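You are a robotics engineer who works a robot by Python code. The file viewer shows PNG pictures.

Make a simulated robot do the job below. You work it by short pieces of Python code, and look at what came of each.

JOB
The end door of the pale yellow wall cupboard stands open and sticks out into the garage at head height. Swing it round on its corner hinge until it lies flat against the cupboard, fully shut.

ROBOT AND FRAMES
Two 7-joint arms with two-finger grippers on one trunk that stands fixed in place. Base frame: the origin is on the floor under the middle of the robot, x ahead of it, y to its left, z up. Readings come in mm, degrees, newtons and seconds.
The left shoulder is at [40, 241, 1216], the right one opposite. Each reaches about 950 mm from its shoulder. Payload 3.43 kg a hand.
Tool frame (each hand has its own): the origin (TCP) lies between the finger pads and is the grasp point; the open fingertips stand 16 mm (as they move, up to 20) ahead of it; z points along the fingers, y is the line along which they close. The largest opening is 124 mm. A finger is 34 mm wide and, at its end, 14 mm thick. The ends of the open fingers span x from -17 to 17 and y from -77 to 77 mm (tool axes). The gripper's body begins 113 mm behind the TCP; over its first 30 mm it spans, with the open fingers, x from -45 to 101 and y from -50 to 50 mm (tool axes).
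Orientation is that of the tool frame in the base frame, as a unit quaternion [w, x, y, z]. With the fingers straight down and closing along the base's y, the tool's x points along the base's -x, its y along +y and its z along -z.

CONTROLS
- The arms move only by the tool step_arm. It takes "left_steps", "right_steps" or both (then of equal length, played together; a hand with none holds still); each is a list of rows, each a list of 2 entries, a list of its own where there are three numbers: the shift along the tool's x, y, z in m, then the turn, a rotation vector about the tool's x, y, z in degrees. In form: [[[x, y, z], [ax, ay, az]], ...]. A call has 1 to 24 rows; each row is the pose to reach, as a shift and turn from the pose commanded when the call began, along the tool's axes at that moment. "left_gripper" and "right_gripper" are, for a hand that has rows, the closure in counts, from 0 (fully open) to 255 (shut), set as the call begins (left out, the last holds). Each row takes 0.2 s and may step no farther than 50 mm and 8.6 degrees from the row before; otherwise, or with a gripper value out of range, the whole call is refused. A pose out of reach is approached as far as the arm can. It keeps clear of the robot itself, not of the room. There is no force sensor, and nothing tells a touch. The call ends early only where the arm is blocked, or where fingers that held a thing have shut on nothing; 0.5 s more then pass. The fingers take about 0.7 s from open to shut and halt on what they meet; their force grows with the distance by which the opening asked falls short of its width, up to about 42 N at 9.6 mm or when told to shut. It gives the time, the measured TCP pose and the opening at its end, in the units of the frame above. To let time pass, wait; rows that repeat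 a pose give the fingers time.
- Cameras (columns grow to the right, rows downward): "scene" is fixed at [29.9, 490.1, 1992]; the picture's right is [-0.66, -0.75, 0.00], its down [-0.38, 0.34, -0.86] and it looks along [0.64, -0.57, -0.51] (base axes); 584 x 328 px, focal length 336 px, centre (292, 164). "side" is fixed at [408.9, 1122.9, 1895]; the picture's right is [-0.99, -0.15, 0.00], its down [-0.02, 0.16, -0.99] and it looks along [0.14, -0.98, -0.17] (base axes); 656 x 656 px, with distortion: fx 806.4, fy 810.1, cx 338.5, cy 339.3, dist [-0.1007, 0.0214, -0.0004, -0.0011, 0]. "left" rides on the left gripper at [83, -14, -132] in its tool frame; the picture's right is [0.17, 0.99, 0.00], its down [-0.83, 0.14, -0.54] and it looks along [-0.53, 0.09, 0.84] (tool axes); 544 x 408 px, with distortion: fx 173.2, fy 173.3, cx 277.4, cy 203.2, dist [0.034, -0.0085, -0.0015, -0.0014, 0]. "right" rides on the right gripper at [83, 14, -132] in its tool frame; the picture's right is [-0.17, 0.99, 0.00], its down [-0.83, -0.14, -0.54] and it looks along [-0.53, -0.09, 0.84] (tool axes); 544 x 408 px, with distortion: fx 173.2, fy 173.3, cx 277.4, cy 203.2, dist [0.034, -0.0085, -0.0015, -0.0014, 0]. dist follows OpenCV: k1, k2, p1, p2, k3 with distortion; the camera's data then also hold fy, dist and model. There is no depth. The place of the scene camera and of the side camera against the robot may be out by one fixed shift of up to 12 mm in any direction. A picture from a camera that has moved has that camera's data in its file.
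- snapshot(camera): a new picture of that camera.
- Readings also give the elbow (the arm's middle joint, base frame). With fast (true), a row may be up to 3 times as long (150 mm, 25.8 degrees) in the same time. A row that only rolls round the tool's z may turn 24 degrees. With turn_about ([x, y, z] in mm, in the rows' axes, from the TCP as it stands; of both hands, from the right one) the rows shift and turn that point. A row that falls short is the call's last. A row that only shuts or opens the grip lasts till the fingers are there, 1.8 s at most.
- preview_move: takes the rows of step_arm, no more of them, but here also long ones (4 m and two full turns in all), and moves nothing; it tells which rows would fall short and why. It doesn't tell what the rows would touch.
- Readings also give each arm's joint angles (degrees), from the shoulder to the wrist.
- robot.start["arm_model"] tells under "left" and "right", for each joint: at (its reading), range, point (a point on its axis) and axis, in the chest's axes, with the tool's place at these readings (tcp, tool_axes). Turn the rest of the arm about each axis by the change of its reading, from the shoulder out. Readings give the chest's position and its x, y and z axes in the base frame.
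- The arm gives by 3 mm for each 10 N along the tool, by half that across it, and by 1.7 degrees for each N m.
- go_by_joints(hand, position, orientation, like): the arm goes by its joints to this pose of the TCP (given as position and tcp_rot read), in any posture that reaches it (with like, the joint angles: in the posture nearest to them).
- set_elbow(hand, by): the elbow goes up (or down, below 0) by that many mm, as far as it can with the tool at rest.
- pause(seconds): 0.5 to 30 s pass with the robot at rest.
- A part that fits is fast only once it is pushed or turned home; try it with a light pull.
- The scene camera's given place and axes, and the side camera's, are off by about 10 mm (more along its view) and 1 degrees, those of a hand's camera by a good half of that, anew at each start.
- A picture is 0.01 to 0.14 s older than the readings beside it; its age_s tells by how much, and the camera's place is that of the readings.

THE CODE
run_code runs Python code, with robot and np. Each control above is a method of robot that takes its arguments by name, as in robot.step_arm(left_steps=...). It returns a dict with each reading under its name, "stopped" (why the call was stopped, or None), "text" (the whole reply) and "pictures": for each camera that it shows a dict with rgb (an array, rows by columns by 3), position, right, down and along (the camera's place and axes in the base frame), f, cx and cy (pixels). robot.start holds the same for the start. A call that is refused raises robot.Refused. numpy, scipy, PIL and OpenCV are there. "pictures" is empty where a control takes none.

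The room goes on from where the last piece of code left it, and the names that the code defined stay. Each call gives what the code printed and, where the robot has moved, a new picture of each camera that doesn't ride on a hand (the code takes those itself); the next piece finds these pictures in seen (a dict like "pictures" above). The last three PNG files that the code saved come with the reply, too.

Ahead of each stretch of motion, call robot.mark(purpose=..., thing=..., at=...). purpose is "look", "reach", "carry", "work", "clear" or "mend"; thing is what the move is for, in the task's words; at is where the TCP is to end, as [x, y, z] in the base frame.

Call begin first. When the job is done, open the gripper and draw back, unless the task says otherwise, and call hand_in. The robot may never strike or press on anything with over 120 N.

Request:
begin()

```text
The code runs in /workdir/runs/start0.
t: 0.0
left_position: [424.9, 142.5, 1309.1]
left_tcp_rot: [0.0, -0.001, 1.0, 0.0]
left_finger_gap: 123.7
left_joint angles: [137.0, 33.3, -97.8, 94.2, -98.0, 132.8, -165.0]
left_elbow: [263.1, 412.0, 1452.0]
right_position: [424.4, -142.7, 1309.9]
right_tcp_rot: [0.001, 0.0, 1.0, -0.001]
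right_finger_gap: 124.0
right_joint angles: [130.9, 33.6, -89.3, 94.2, -107.2, 140.8, -167.1]
right_elbow: [282.7, -419.0, 1429.3]
chest position: [1.1, -0.1, 1215.6]
chest axes: [[1.0, 0.0, 0.0], [0.0, 1.0, 0.0], [0.0, 0.0, 1.0]]
at 0 s; pictures: scene, side
```

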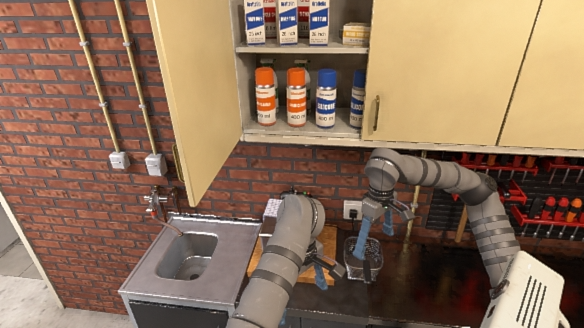

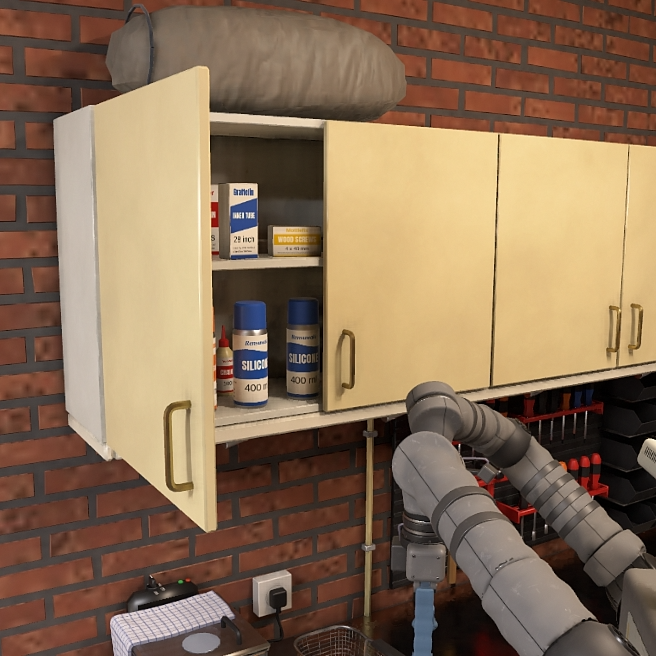

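```python
from PIL import Image
import json
print(robot.start.keys())
for k,p in robot.start['pictures'].items():
    print(k,{a:b for a,b in p.items() if a!='rgb'})
print(robot.start['arm_model'])
P={}
for c in ['scene','side','left','right']:
    r=robot.snapshot(camera=c)
    P[c]=r['pictures'][c]
    print(c,{a:b for a,b in P[c].items() if a!='rgb'})
Image.fromarray(P['scene']['rgb']).resize((584*3,328*3),Image.LANCZOS).save('scene.png')
Image.fromarray(P['side']['rgb']).resize((656*2,656*2),Image.LANCZOS).save('side.png')
Image.fromarray(np.hstack([P['left']['rgb'],P['right']['rgb']])).save('hands.png')
```

```text
dict_keys(['stopped', 'text', 't', 'left_position', 'left_tcp_rot', 'left_finger_gap', 'left_joint angles', 'left_elbow', 'right_position', 'right_tcp_rot', 'right_finger_gap', 'right_joint angles', 'right_elbow', 'chest position', 'chest axes', 'pictures', 'arm_model'])
scene {'position': array([  29.9,  490.1, 1992. ]), 'right': array([-0.6647, -0.7471,  0.    ]), 'down': array([-0.3777,  0.3361, -0.8628]), 'along': array([ 0.6445, -0.5735, -0.5056]), 'f': 335.8, 'cx': 292.0, 'cy': 164.0, 'age_s': 0.024}
right {'position': array([ 341.8, -129.1, 1442.8]), 'right': array([1.659e-01, 9.861e-01, 7.000e-04]), 'down': array([ 0.8306, -0.1401,  0.5391]), 'along': array([ 0.5316, -0.0889, -0.8423]), 'f': 173.2, 'cx': 277.4, 'cy': 203.2, 'fy': 173.3, 'dist': array([ 0.034 , -0.0085, -0.0015, -0.0014,  0.    ]), 'model': 'radial', 'age_s': 0.046}
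left {'position': array([ 341.6,  128.4, 1442.3]), 'right': array([-0.1655,  0.9862, -0.002 ]), 'down': array([0.8298, 0.1403, 0.54  ]), 'along': array([ 0.5329,  0.0877, -0.8417]), 'f': 173.2, 'cx': 277.4, 'cy': 203.2, 'fy': 173.3, 'dist': array([ 0.034 , -0.0085, -0.0015, -0.0014,  0.    ]), 'model': 'radial', 'age_s': 0.035}
side {'position': array([ 408.9, 1122.9, 1895. ]), 'right': array([-0.9893, -0.1461,  0.    ]), 'down': array([-0.0243,  0.1649, -0.986 ]), 'along': array([ 0.1441, -0.9754, -0.1666]), 'f': 806.4, 'cx': 338.5, 'cy': 339.3, 'fy': 810.1, 'dist': array([-0.1007,  0.0214, -0.0004, -0.0011,  0.    ]), 'model': 'radial', 'age_s': 0.032}
{'left': {'at': [136.98, 33.26, -97.78, 94.16, -97.96, 132.77, -165.04], 'range': [[-66.0, 170.0], [-23.0, 147.0], [-147.0, 147.0], [2.0, 144.0], [-164.0, 164.0], [-164.0, 164.0], [-172.0, 172.0]], 'point': [[40.0, 168.3, 0.0], [40.0, 241.2, 0.0], [102.7, 301.5, 67.2], [263.6, 416.2, 233.5], [327.9, 339.2, 280.9], [424.5, 143.3, 339.6], [424.5, 143.2, 284.6]], 'axis': [[0.0, -1.0, 0.0], [-0.7312, 0.0, 0.6822], [-0.5705, -0.5484, -0.6114], [0.6738, 0.1132, -0.7302], [-0.427, 0.8661, -0.2597], [0.2228, 0.8371, 0.4996], [-0.0001, 0.0008, 1.0]], 'slides': [False, False, False, False, False, False, False], 'tcp': [424.6, 143.1, 94.6], 'tool_axes': [[-1.0, -0.0008, -0.0001], [-0.0008, 1.0, -0.0008], [0.0001, -0.0008, -1.0]]}, 'right': {'at': [130.93, 33.56, -89.3, 94.17, -107.24, 140.76, -167.1], 'range': [[-66.0, 170.0], [-23.0, 147.0], [-147.0, 147.0], [2.0, 144.0], [-164.0, 164.0], [-164.0, 164.0], [-172.0, 172.0]], 'point': [[40.0, -168.4, 0.0], [40.0, -241.3, 0.0], [109.2, -302.0, 60.0], [283.4, -417.7, 211.6], [342.5, -340.2, 264.6], [424.6, -143.1, 339.5], [424.6, -143.1, 284.5]], 'axis': [[0.0, -1.0, 0.0], [0.6552, 0.0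, -0.7555], [0.6296, -0.5528, 0.546], [-0.6603, -0.0102, 0.751], [0.3626, 0.8713, 0.3307], [-0.1931, 0.8442, -0.5], [-0.0002, 0.0002, -1.0]], 'slides': [False, False, False, False, False, False, False], 'tcp': [424.6, -143.1, 94.5], 'tool_axes': [[-1.0, 0.0003, 0.0002], [0.0003, 1.0, 0.0002], [-0.0002, 0.0002, -1.0]]}}
scene {'position': array([  29.9,  490.1, 1992. ]), 'right': array([-0.6647, -0.7471,  0.    ]), 'down': array([-0.3777,  0.3361, -0.8628]), 'along': array([ 0.6445, -0.5735, -0.5056]), 'f': 335.8, 'cx': 292.0, 'cy': 164.0, 'age_s': 0.024}
side {'position': array([ 408.9, 1122.9, 1895. ]), 'right': array([-0.9893, -0.1461,  0.    ]), 'down': array([-0.0243,  0.1649, -0.986 ]), 'along': array([ 0.1441, -0.9754, -0.1666]), 'f': 806.4, 'cx': 338.5, 'cy': 339.3, 'fy': 810.1, 'dist': array([-0.1007,  0.0214, -0.0004, -0.0011,  0.    ]), 'model': 'radial', 'age_s': 0.032}
left {'position': array([ 341.6,  128.4, 1442.3]), 'right': array([-0.1655,  0.9862, -0.002 ]), 'down': array([0.8298, 0.1403, 0.54  ]), 'along': array([ 0.5329,  0.0877, -0.8417]), 'f': 173.2, 'cx': 277.4, 'cy': 203.2, 'fy': 173.3, 'dist': array([ 0.034 , -0.0085, -0.0015, -0.0014,  0.    ]), 'model': 'radial', 'age_s': 0.035}
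right {'position': array([ 341.8, -129.1, 1442.8]), 'right': array([1.659e-01, 9.861e-01, 7.000e-04]), 'down': array([ 0.8306, -0.1401,  0.5391]), 'along': array([ 0.5316, -0.0889, -0.8423]), 'f': 173.2, 'cx': 277.4, 'cy': 203.2, 'fy': 173.3, 'dist': array([ 0.034 , -0.0085, -0.0015, -0.0014,  0.    ]), 'model': 'radial', 'age_s': 0.046}
at 0 s; pictures: scene.png, side.png, hands.png
```

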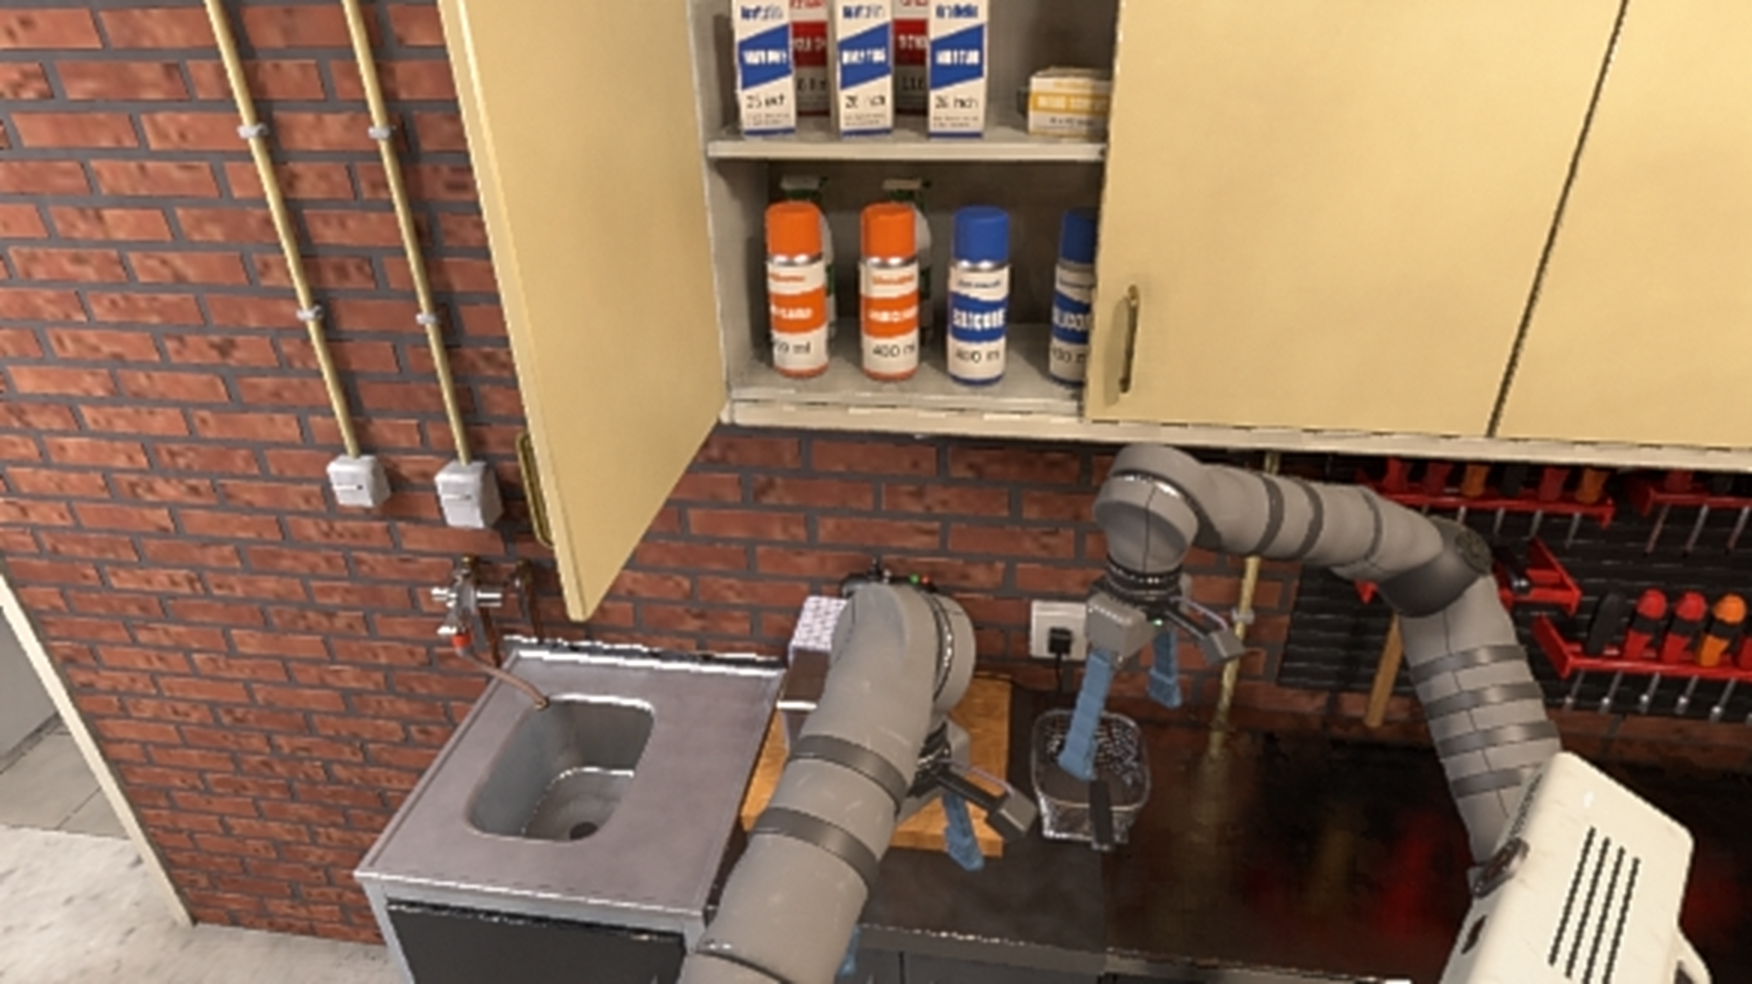

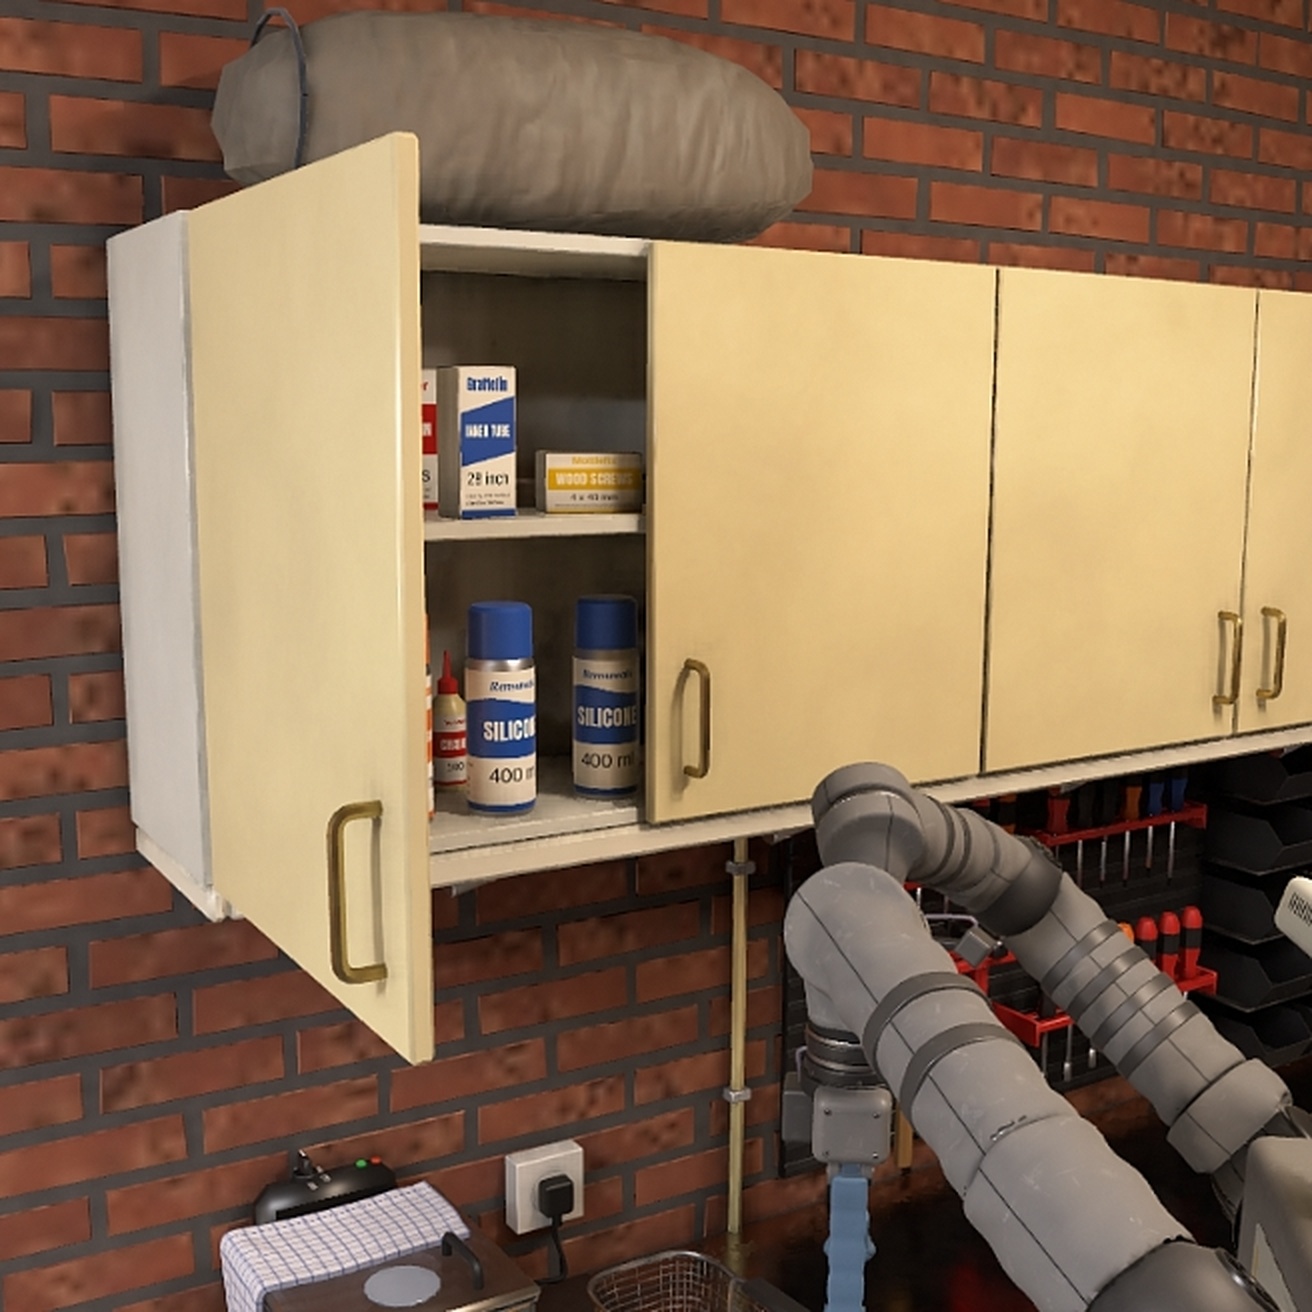

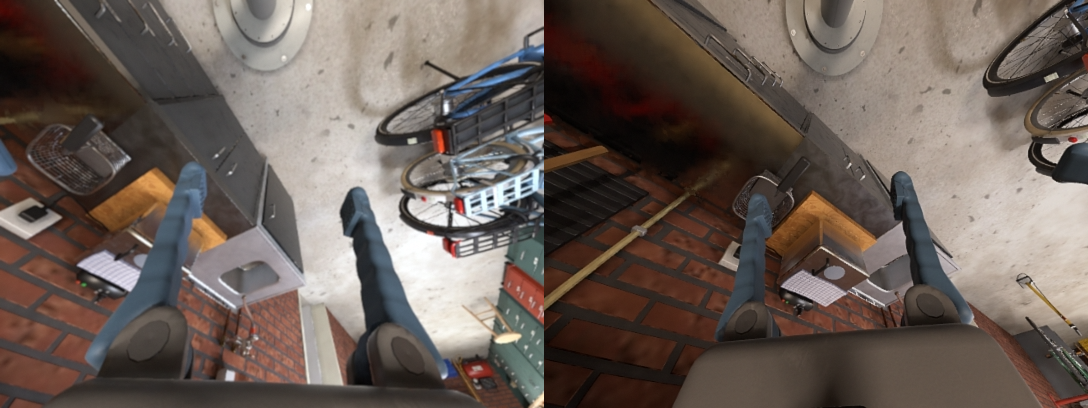

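```python
import cv2
from PIL import ImageDraw
def crop(p,x0,y0,x1,y1,s,grid=10):
    im=Image.fromarray(p['rgb'][y0:y1,x0:x1]).resize(((x1-x0)*s,(y1-y0)*s),Image.BICUBIC)
    d=ImageDraw.Draw(im)
    for x in range((x0//grid+1)*grid,x1,grid):
        d.line([((x-x0+.5)*s,0),((x-x0+.5)*s,8)],fill=(0,255,0)); d.text(((x-x0+.5)*s+2,8),str(x),fill=(0,255,0))
    for y in range((y0//grid+1)*grid,y1,grid):
        d.line([(0,(y-y0+.5)*s),(8,(y-y0+.5)*s)],fill=(0,255,0)); d.text((10,(y-y0+.5)*s-5),str(y),fill=(0,255,0))
    return im
def ray(p,u,v):
    fx=p['f'];fy=p.get('fy',fx)
    K=np.array([[fx,0,p['cx']],[0,fy,p['cy']],[0,0,1.]])
    d=p.get('dist',np.zeros(5))
    x,y=cv2.undistortPointsIter(np.array([[[u,v]]],float),K,np.array(d,float),None,None,(3,100,1e-9))[0,0]
    r=x*p['right']+y*p['down']+p['along']
    return np.array(p['position'],float),r/np.linalg.norm(r)
def proj(p,X):
    X=np.atleast_2d(np.array(X,float))-p['position']
    c=np.stack([X@p['right'],X@p['down'],X@p['along']],1)
    fx=p['f'];fy=p.get('fy',fx)
    K=np.array([[fx,0,p['cx']],[0,fy,p['cy']],[0,0,1.]])
    d=p.get('dist',np.zeros(5))
    return cv2.projectPoints(c,np.zeros(3),np.zeros(3),K,np.array(d,float))[0][:,0]
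def tri(*rays):
    A=np.zeros((3,3));b=np.zeros(3)
    for o,r in rays:
        M=np.eye(3)-np.outer(r,r);A+=M;b+=M@o
    X=np.linalg.solve(A,b)
    return X,[float(np.linalg.norm(np.cross(X-o,r))) for o,r in rays]
def atz(p,u,v,z):
    o,r=ray(p,u,v);return o+r*(z-o[2])/r[2]
crop(P['scene'],150,110,260,220,9).save('a.png')
crop(P['scene'],340,70,520,170,7).save('b.png')
crop(P['side'],50,360,370,545,4,20).save('c.png')
```

```text
at 0 s; pictures: a.png, b.png, c.png
```

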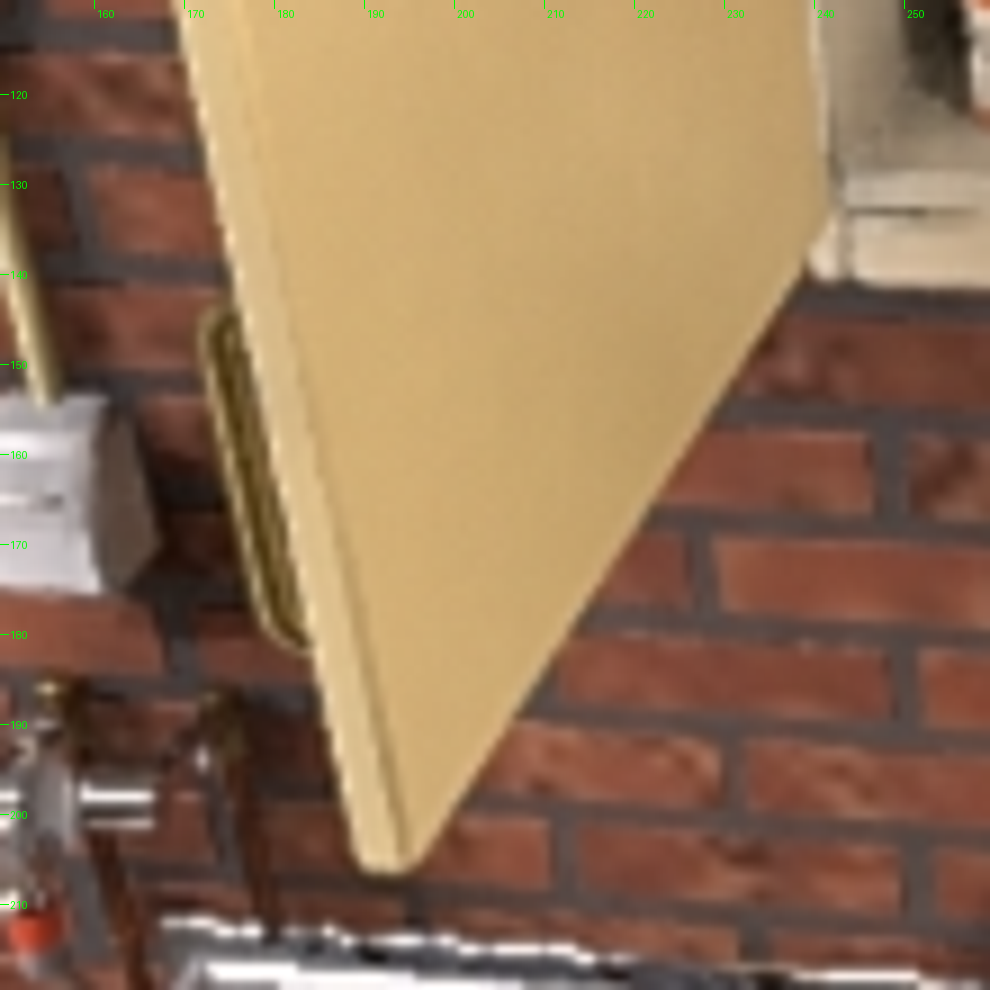

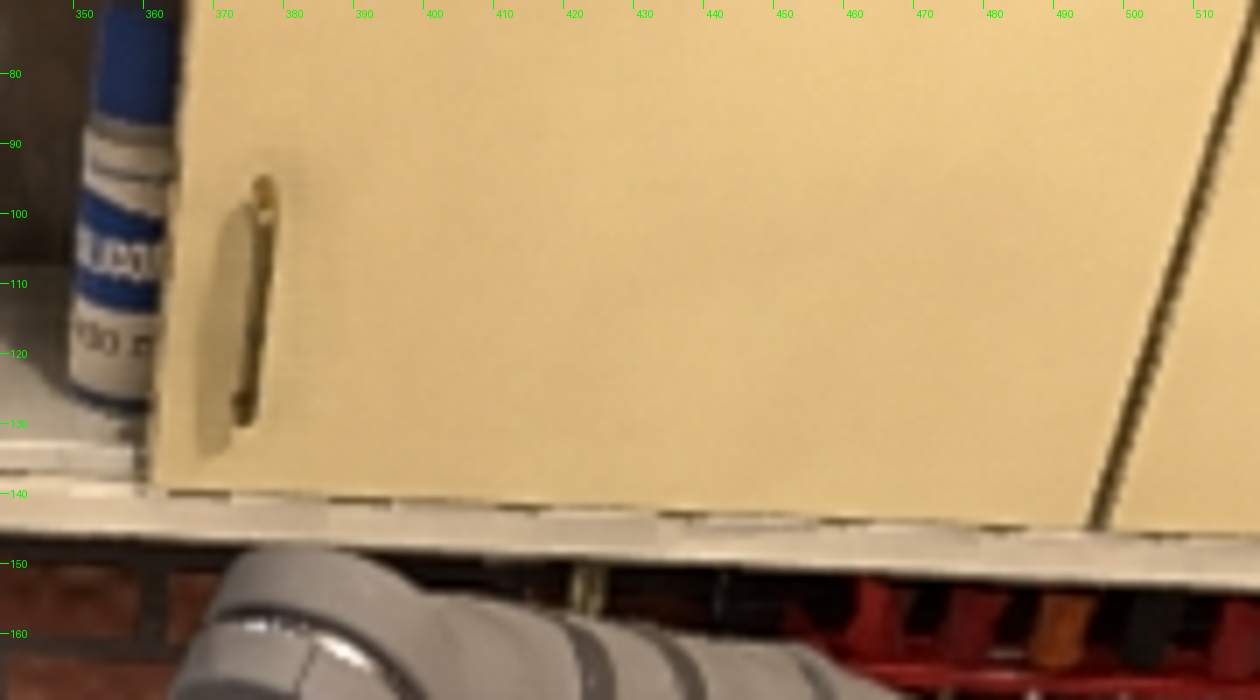

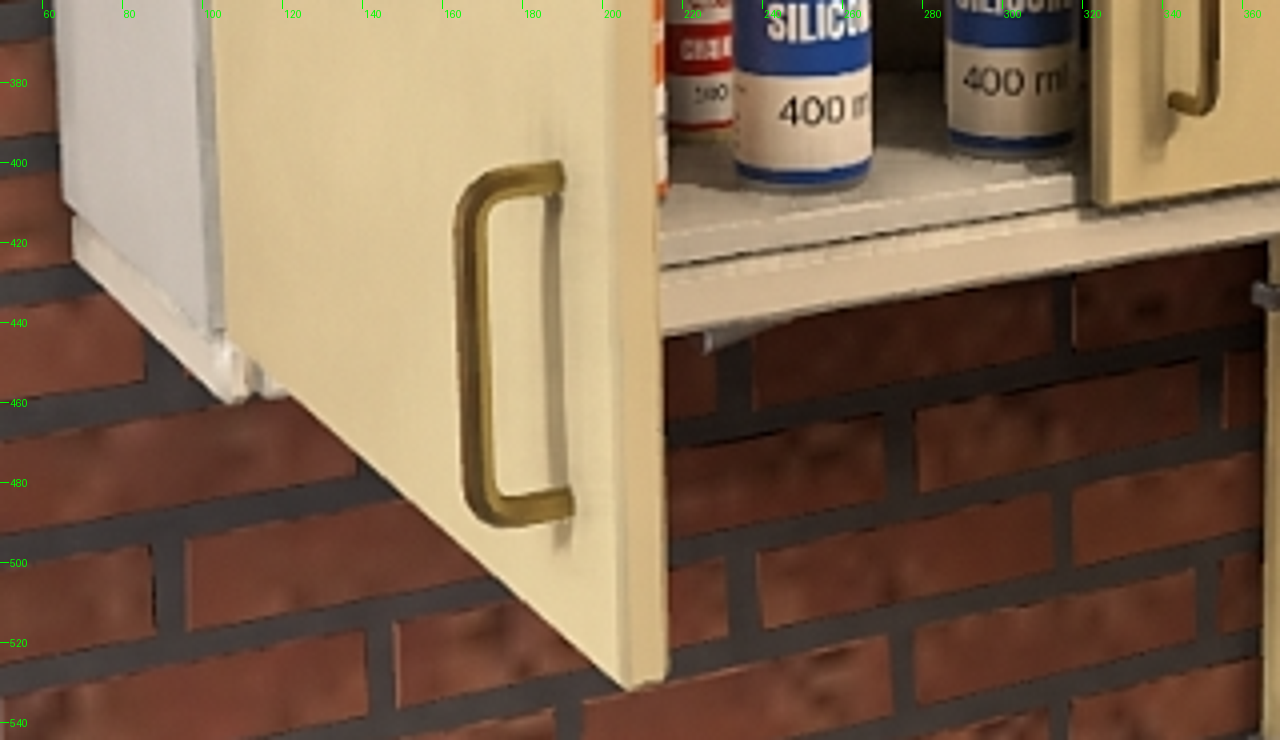

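```python
S,D=P['scene'],P['side']
pts={'free_out_bot':((189.3,206.3),(206,532)),
'free_in_bot':((195.5,206),(216.5,529)),
'd2_left_bot':((361.3,139.5),(326.5,411)),
'd2_right_bot':((496,145),(490.5,386.5)),
'h2_top':((377,96),(344.5,332)),
'h2_bot':((374,127),(343,385)),
'h_bot':((180,179),(170,487)),
'h_top':((173,147),(167,408)),
'trim_corner':((241,140.5),(110,460)),
'bluecan_top':((327.3,72),(250,303)),
}
T={}
for k,(a,b) in pts.items():
    X,e=tri(ray(S,*a),ray(D,*b));T[k]=X;print(k,X.round(1),np.round(e,1))
for z in [1540,1550,1560,1570]:
    print(z)
    for k,(a,b) in list(pts.items())[:4]:
        print(' ',k,atz(S,*a,z).round(),atz(D,*b,z).round())
    print('  hinge',atz(S,241.8,133,z).round(),atz(D,106.5,443,z).round(), atz(D,616.5,366,z).round())
```

```text
free_out_bot [ 696.5  238.4 1494. ] [11.1 11.1]
free_in_bot [ 686.9  226.6 1494. ] [10.7 10.7]
d2_left_bot [ 649.8 -376.8 1490. ] [8.7 8.7]
d2_right_bot [ 325.4 -681.6 1484.1] [4.1 4.1]
h2_top [ 618.9 -392.3 1645.6] [5.4 5.4]
h2_bot [ 621.6 -401.1 1537.8] [7.7 7.7]
h_bot [ 743.8  230.6 1546.5] [10.1 10.1]
h_top [ 741.1  233.6 1642.4] [14.1 14.1]
trim_corner [ 973.5  -98.9 1460.9] [11.5 11.5]
bluecan_top [ 790.  -340.7 1700.6] [9.7 9.7]
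1540
  free_out_bot [ 619.  267. 1540.] [ 675.  320. 1540.]
  free_in_bot [ 611.  257. 1540.] [ 666.  310. 1540.]
  d2_left_bot [ 576. -278. 1540.] [ 628. -217. 1540.]
  d2_right_bot [ 289. -545. 1540.] [ 338. -449. 1540.]
  hinge [ 856.  -33. 1540.] [ 926.   22. 1540.] [  49. -693. 1540.]
1550
  free_out_bot [ 606.  272. 1550.] [ 667.  343. 1550.]
  free_in_bot [ 598.  262. 1550.] [ 659.  333. 1550.]
  d2_left_bot [ 564. -261. 1550.] [ 622. -179. 1550.]
  d2_right_bot [ 283. -522. 1550.] [ 340. -405. 1550.]
  hinge [ 838.  -21. 1550.] [ 911.   53. 1550.] [  59. -642. 1550.]
1560
  free_out_bot [ 593.  277. 1560.] [ 660.  365. 1560.]
  free_in_bot [ 585.  267. 1560.] [ 651.  356. 1560.]
  d2_left_bot [ 552. -244. 1560.] [ 616. -142. 1560.]
  d2_right_bot [ 278. -500. 1560.] [ 342. -361. 1560.]
  hinge [ 820.  -10. 1560.] [ 897.   84. 1560.] [  69. -591. 1560.]
1570
  free_out_bot [ 580.  282. 1570.] [ 652.  388. 1570.]
  free_in_bot [ 572.  272. 1570.] [ 644.  379. 1570.]
  d2_left_bot [ 540. -227. 1570.] [ 609. -104. 1570.]
  d2_right_bot [ 272. -477. 1570.] [ 344. -316. 1570.]
  hinge [ 801.    2. 1570.] [ 882.  115. 1570.] [  79. -540. 1570.]
at 0 s; pictures: none, as the robot has not moved
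```

```python
def overlay(p,box,s,pts=[],lines=[],grid=10):
    x0,y0,x1,y1=box
    im=crop(p,*box,s,grid);d=ImageDraw.Draw(im)
    f=lambda uv:((uv[0]-x0+.5)*s,(uv[1]-y0+.5)*s)
    for X in pts:
        u,v=f(proj(p,X)[0]);d.ellipse([u-3,v-3,u+3,v+3],outline=(255,0,255))
    for L in lines:
        d.line([f(q) for q in proj(p,L)],fill=(0,255,255))
    return im
pp=[];ll=[]
for h in ['left','right']:
    c=np.array(robot.start[h+'_position'])
    for s in (1,-1):
        ll.append([c+[x,s*y,-16] for x,y in [(17,62),(17,77),(-17,77),(-17,62),(17,62)]])
    pp+= [np.array(q)+[1.1,-.1,1215.6] for q in robot.start['arm_model'][h]['point']]
    pp.append(P[h]['position'])
overlay(S,(260,140,440,328),6,pp,ll).save('a.png')
overlay(D,(370,370,656,656),4,pp,ll,20).save('b.png')
Image.fromarray(np.vstack([P['left']['rgb'],P['right']['rgb']])).resize((1088,1632),Image.BICUBIC).save('c.png')
```

```text
at 0 s; pictures: a.png, b.png, c.png
```

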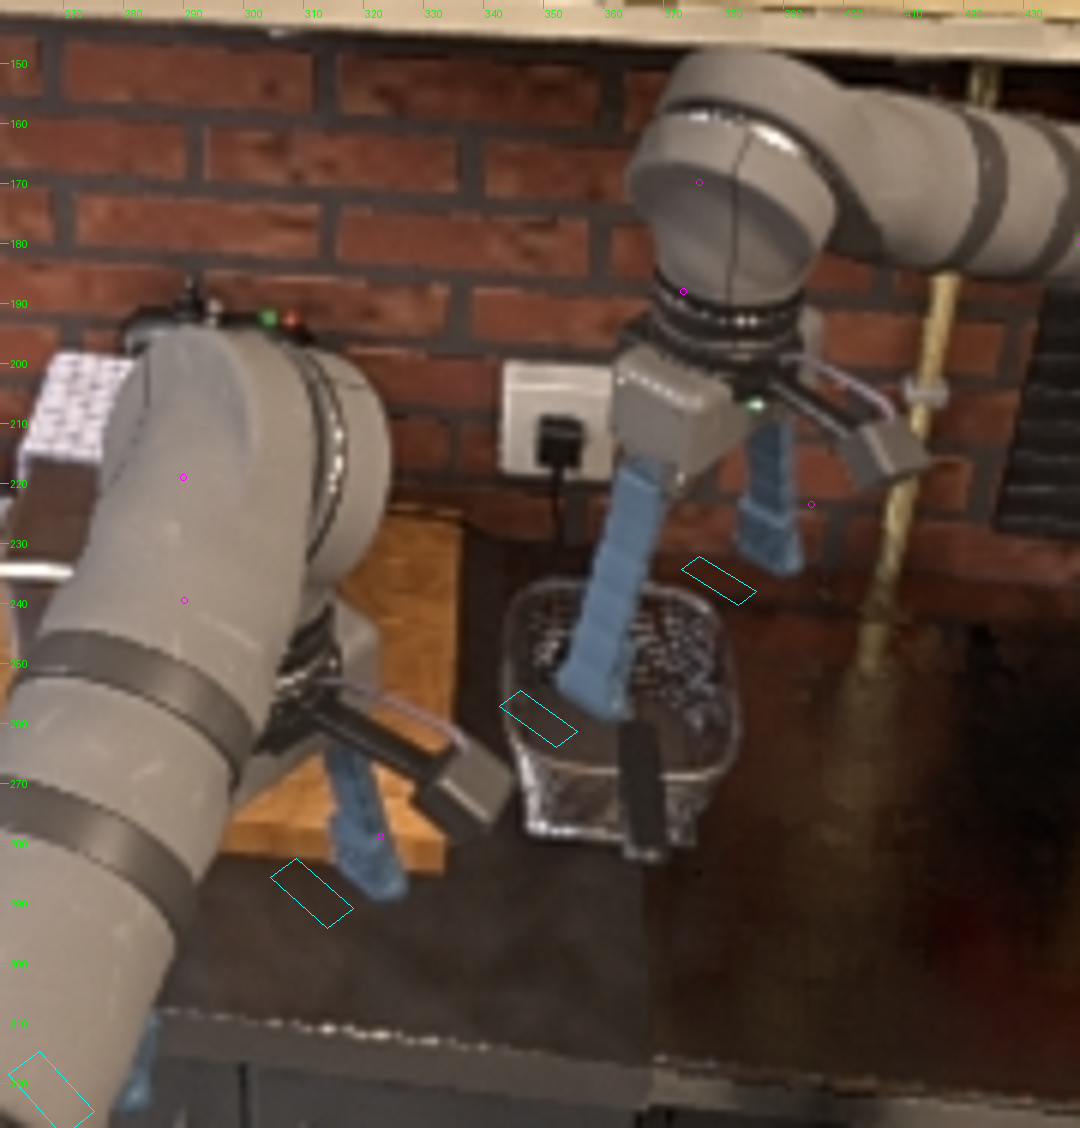

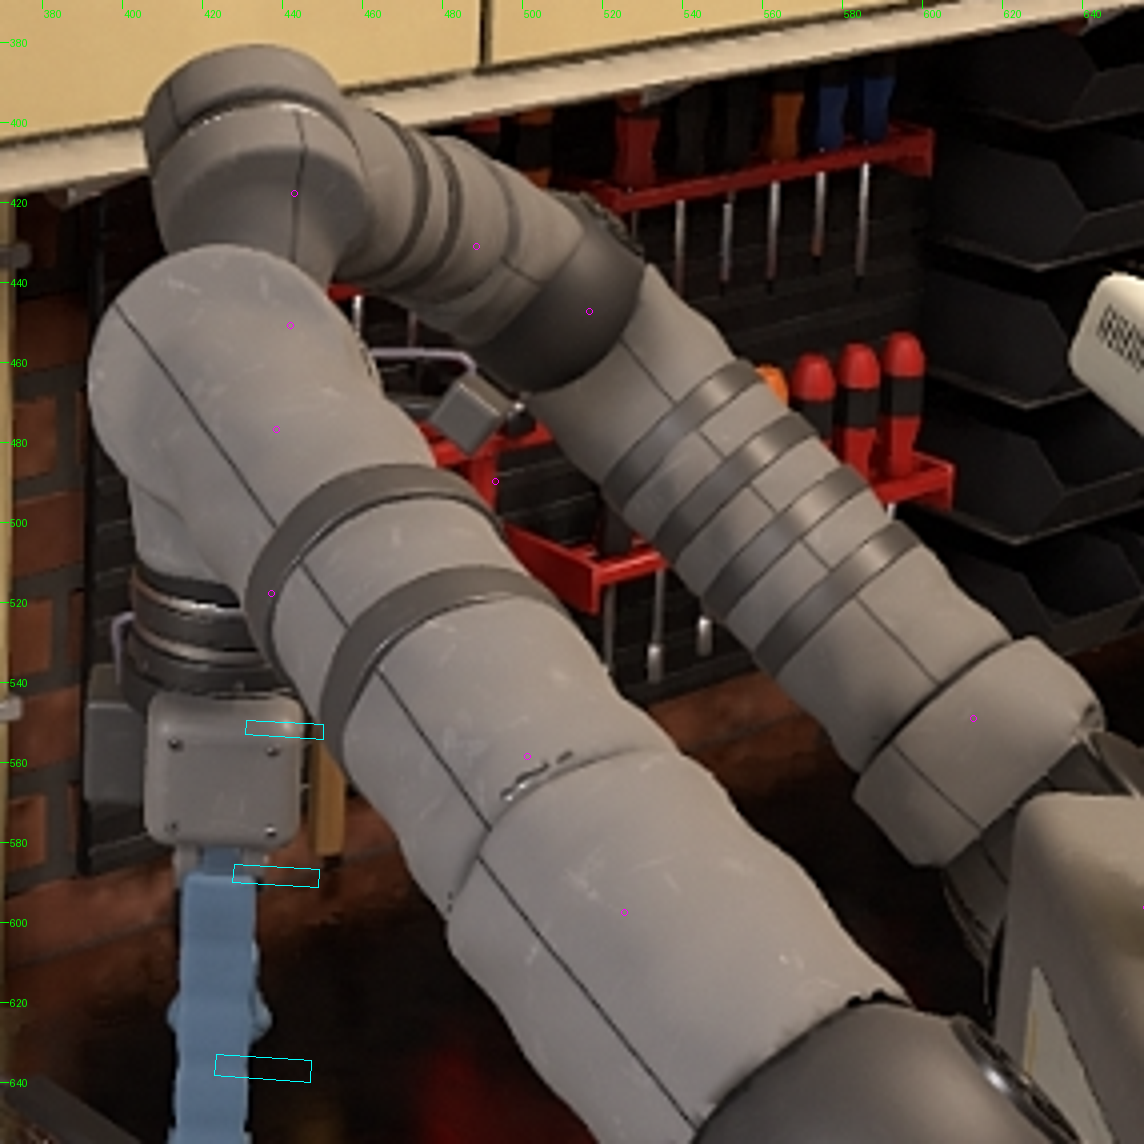

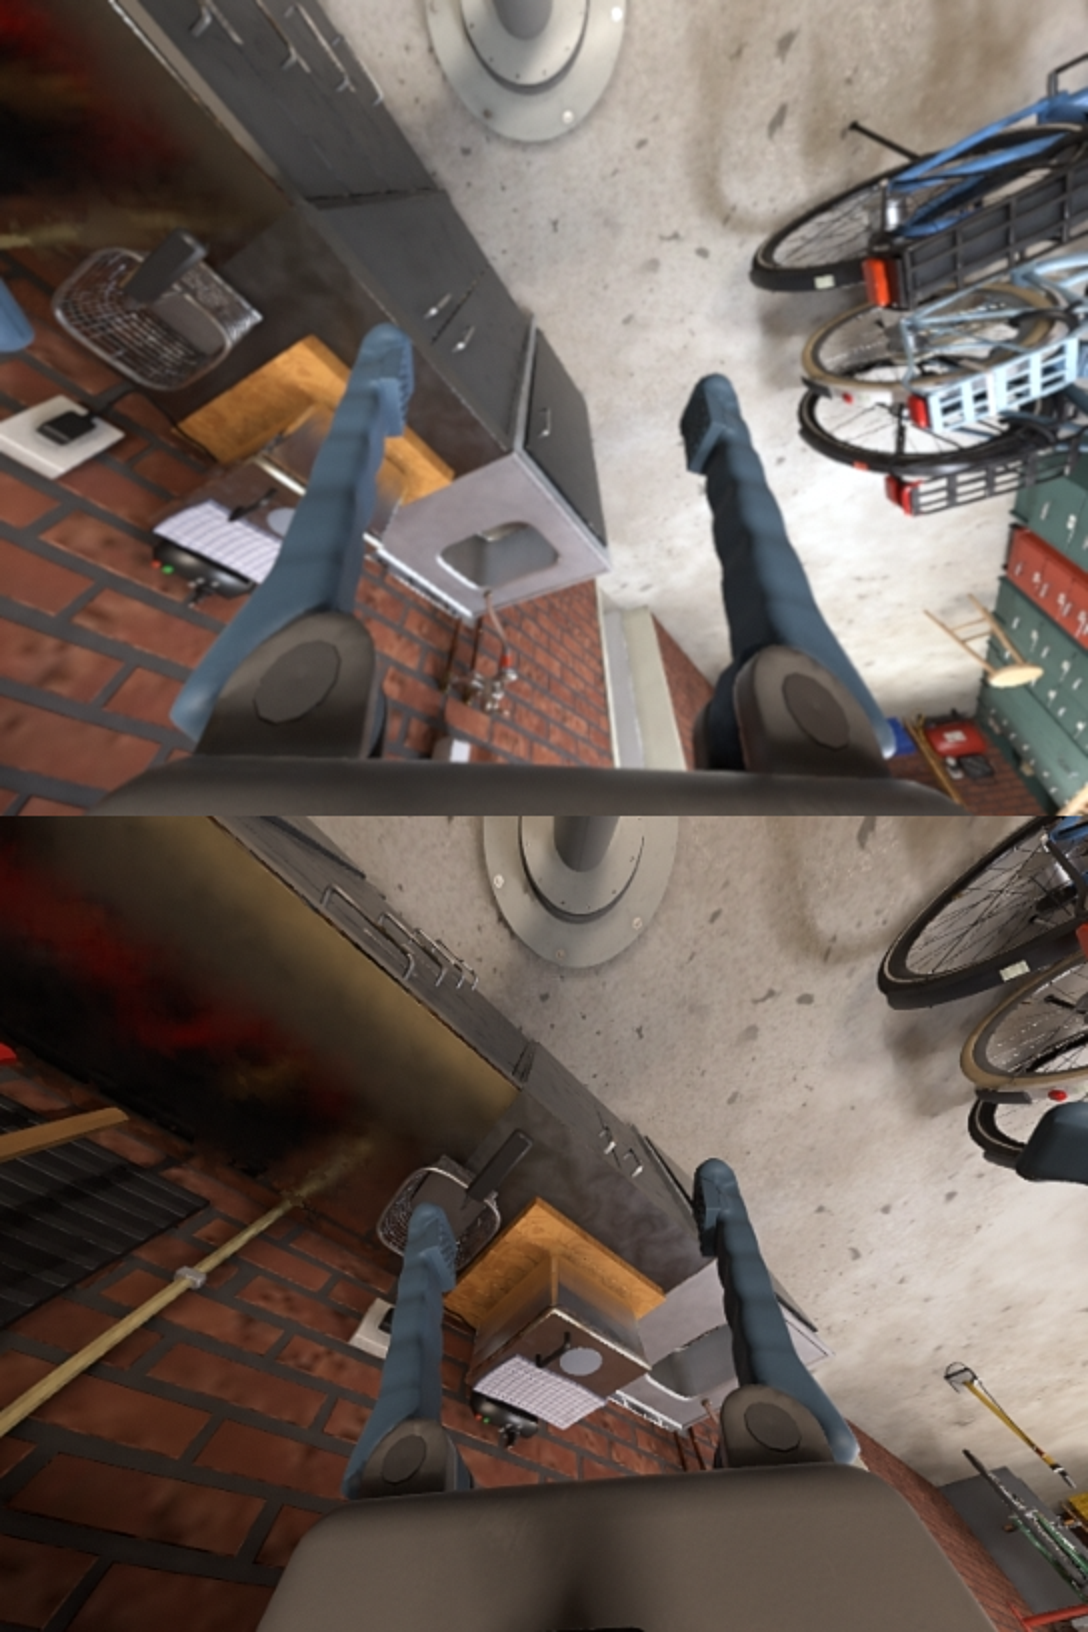

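```python
L,R=P['left'],P['right']
def mosaic(ims,cols):
    w=max(i.width for i in ims);h=max(i.height for i in ims)
    M=Image.new('RGB',(w*cols,h*((len(ims)+cols-1)//cols)))
    for k,i in enumerate(ims):M.paste(i,((k%cols)*w,(k//cols)*h))
    return M
mosaic([crop(L,0,105,160,315,5),crop(L,180,105,340,315,5)],2).save('a.png')
mosaic([crop(R,80,140,260,320,5),crop(R,250,140,430,320,5)],2).save('b.png')
crop(D,100,410,400,656,5).save('c.png')
```

```text
at 0 s; pictures: a.png, b.png, c.png
```

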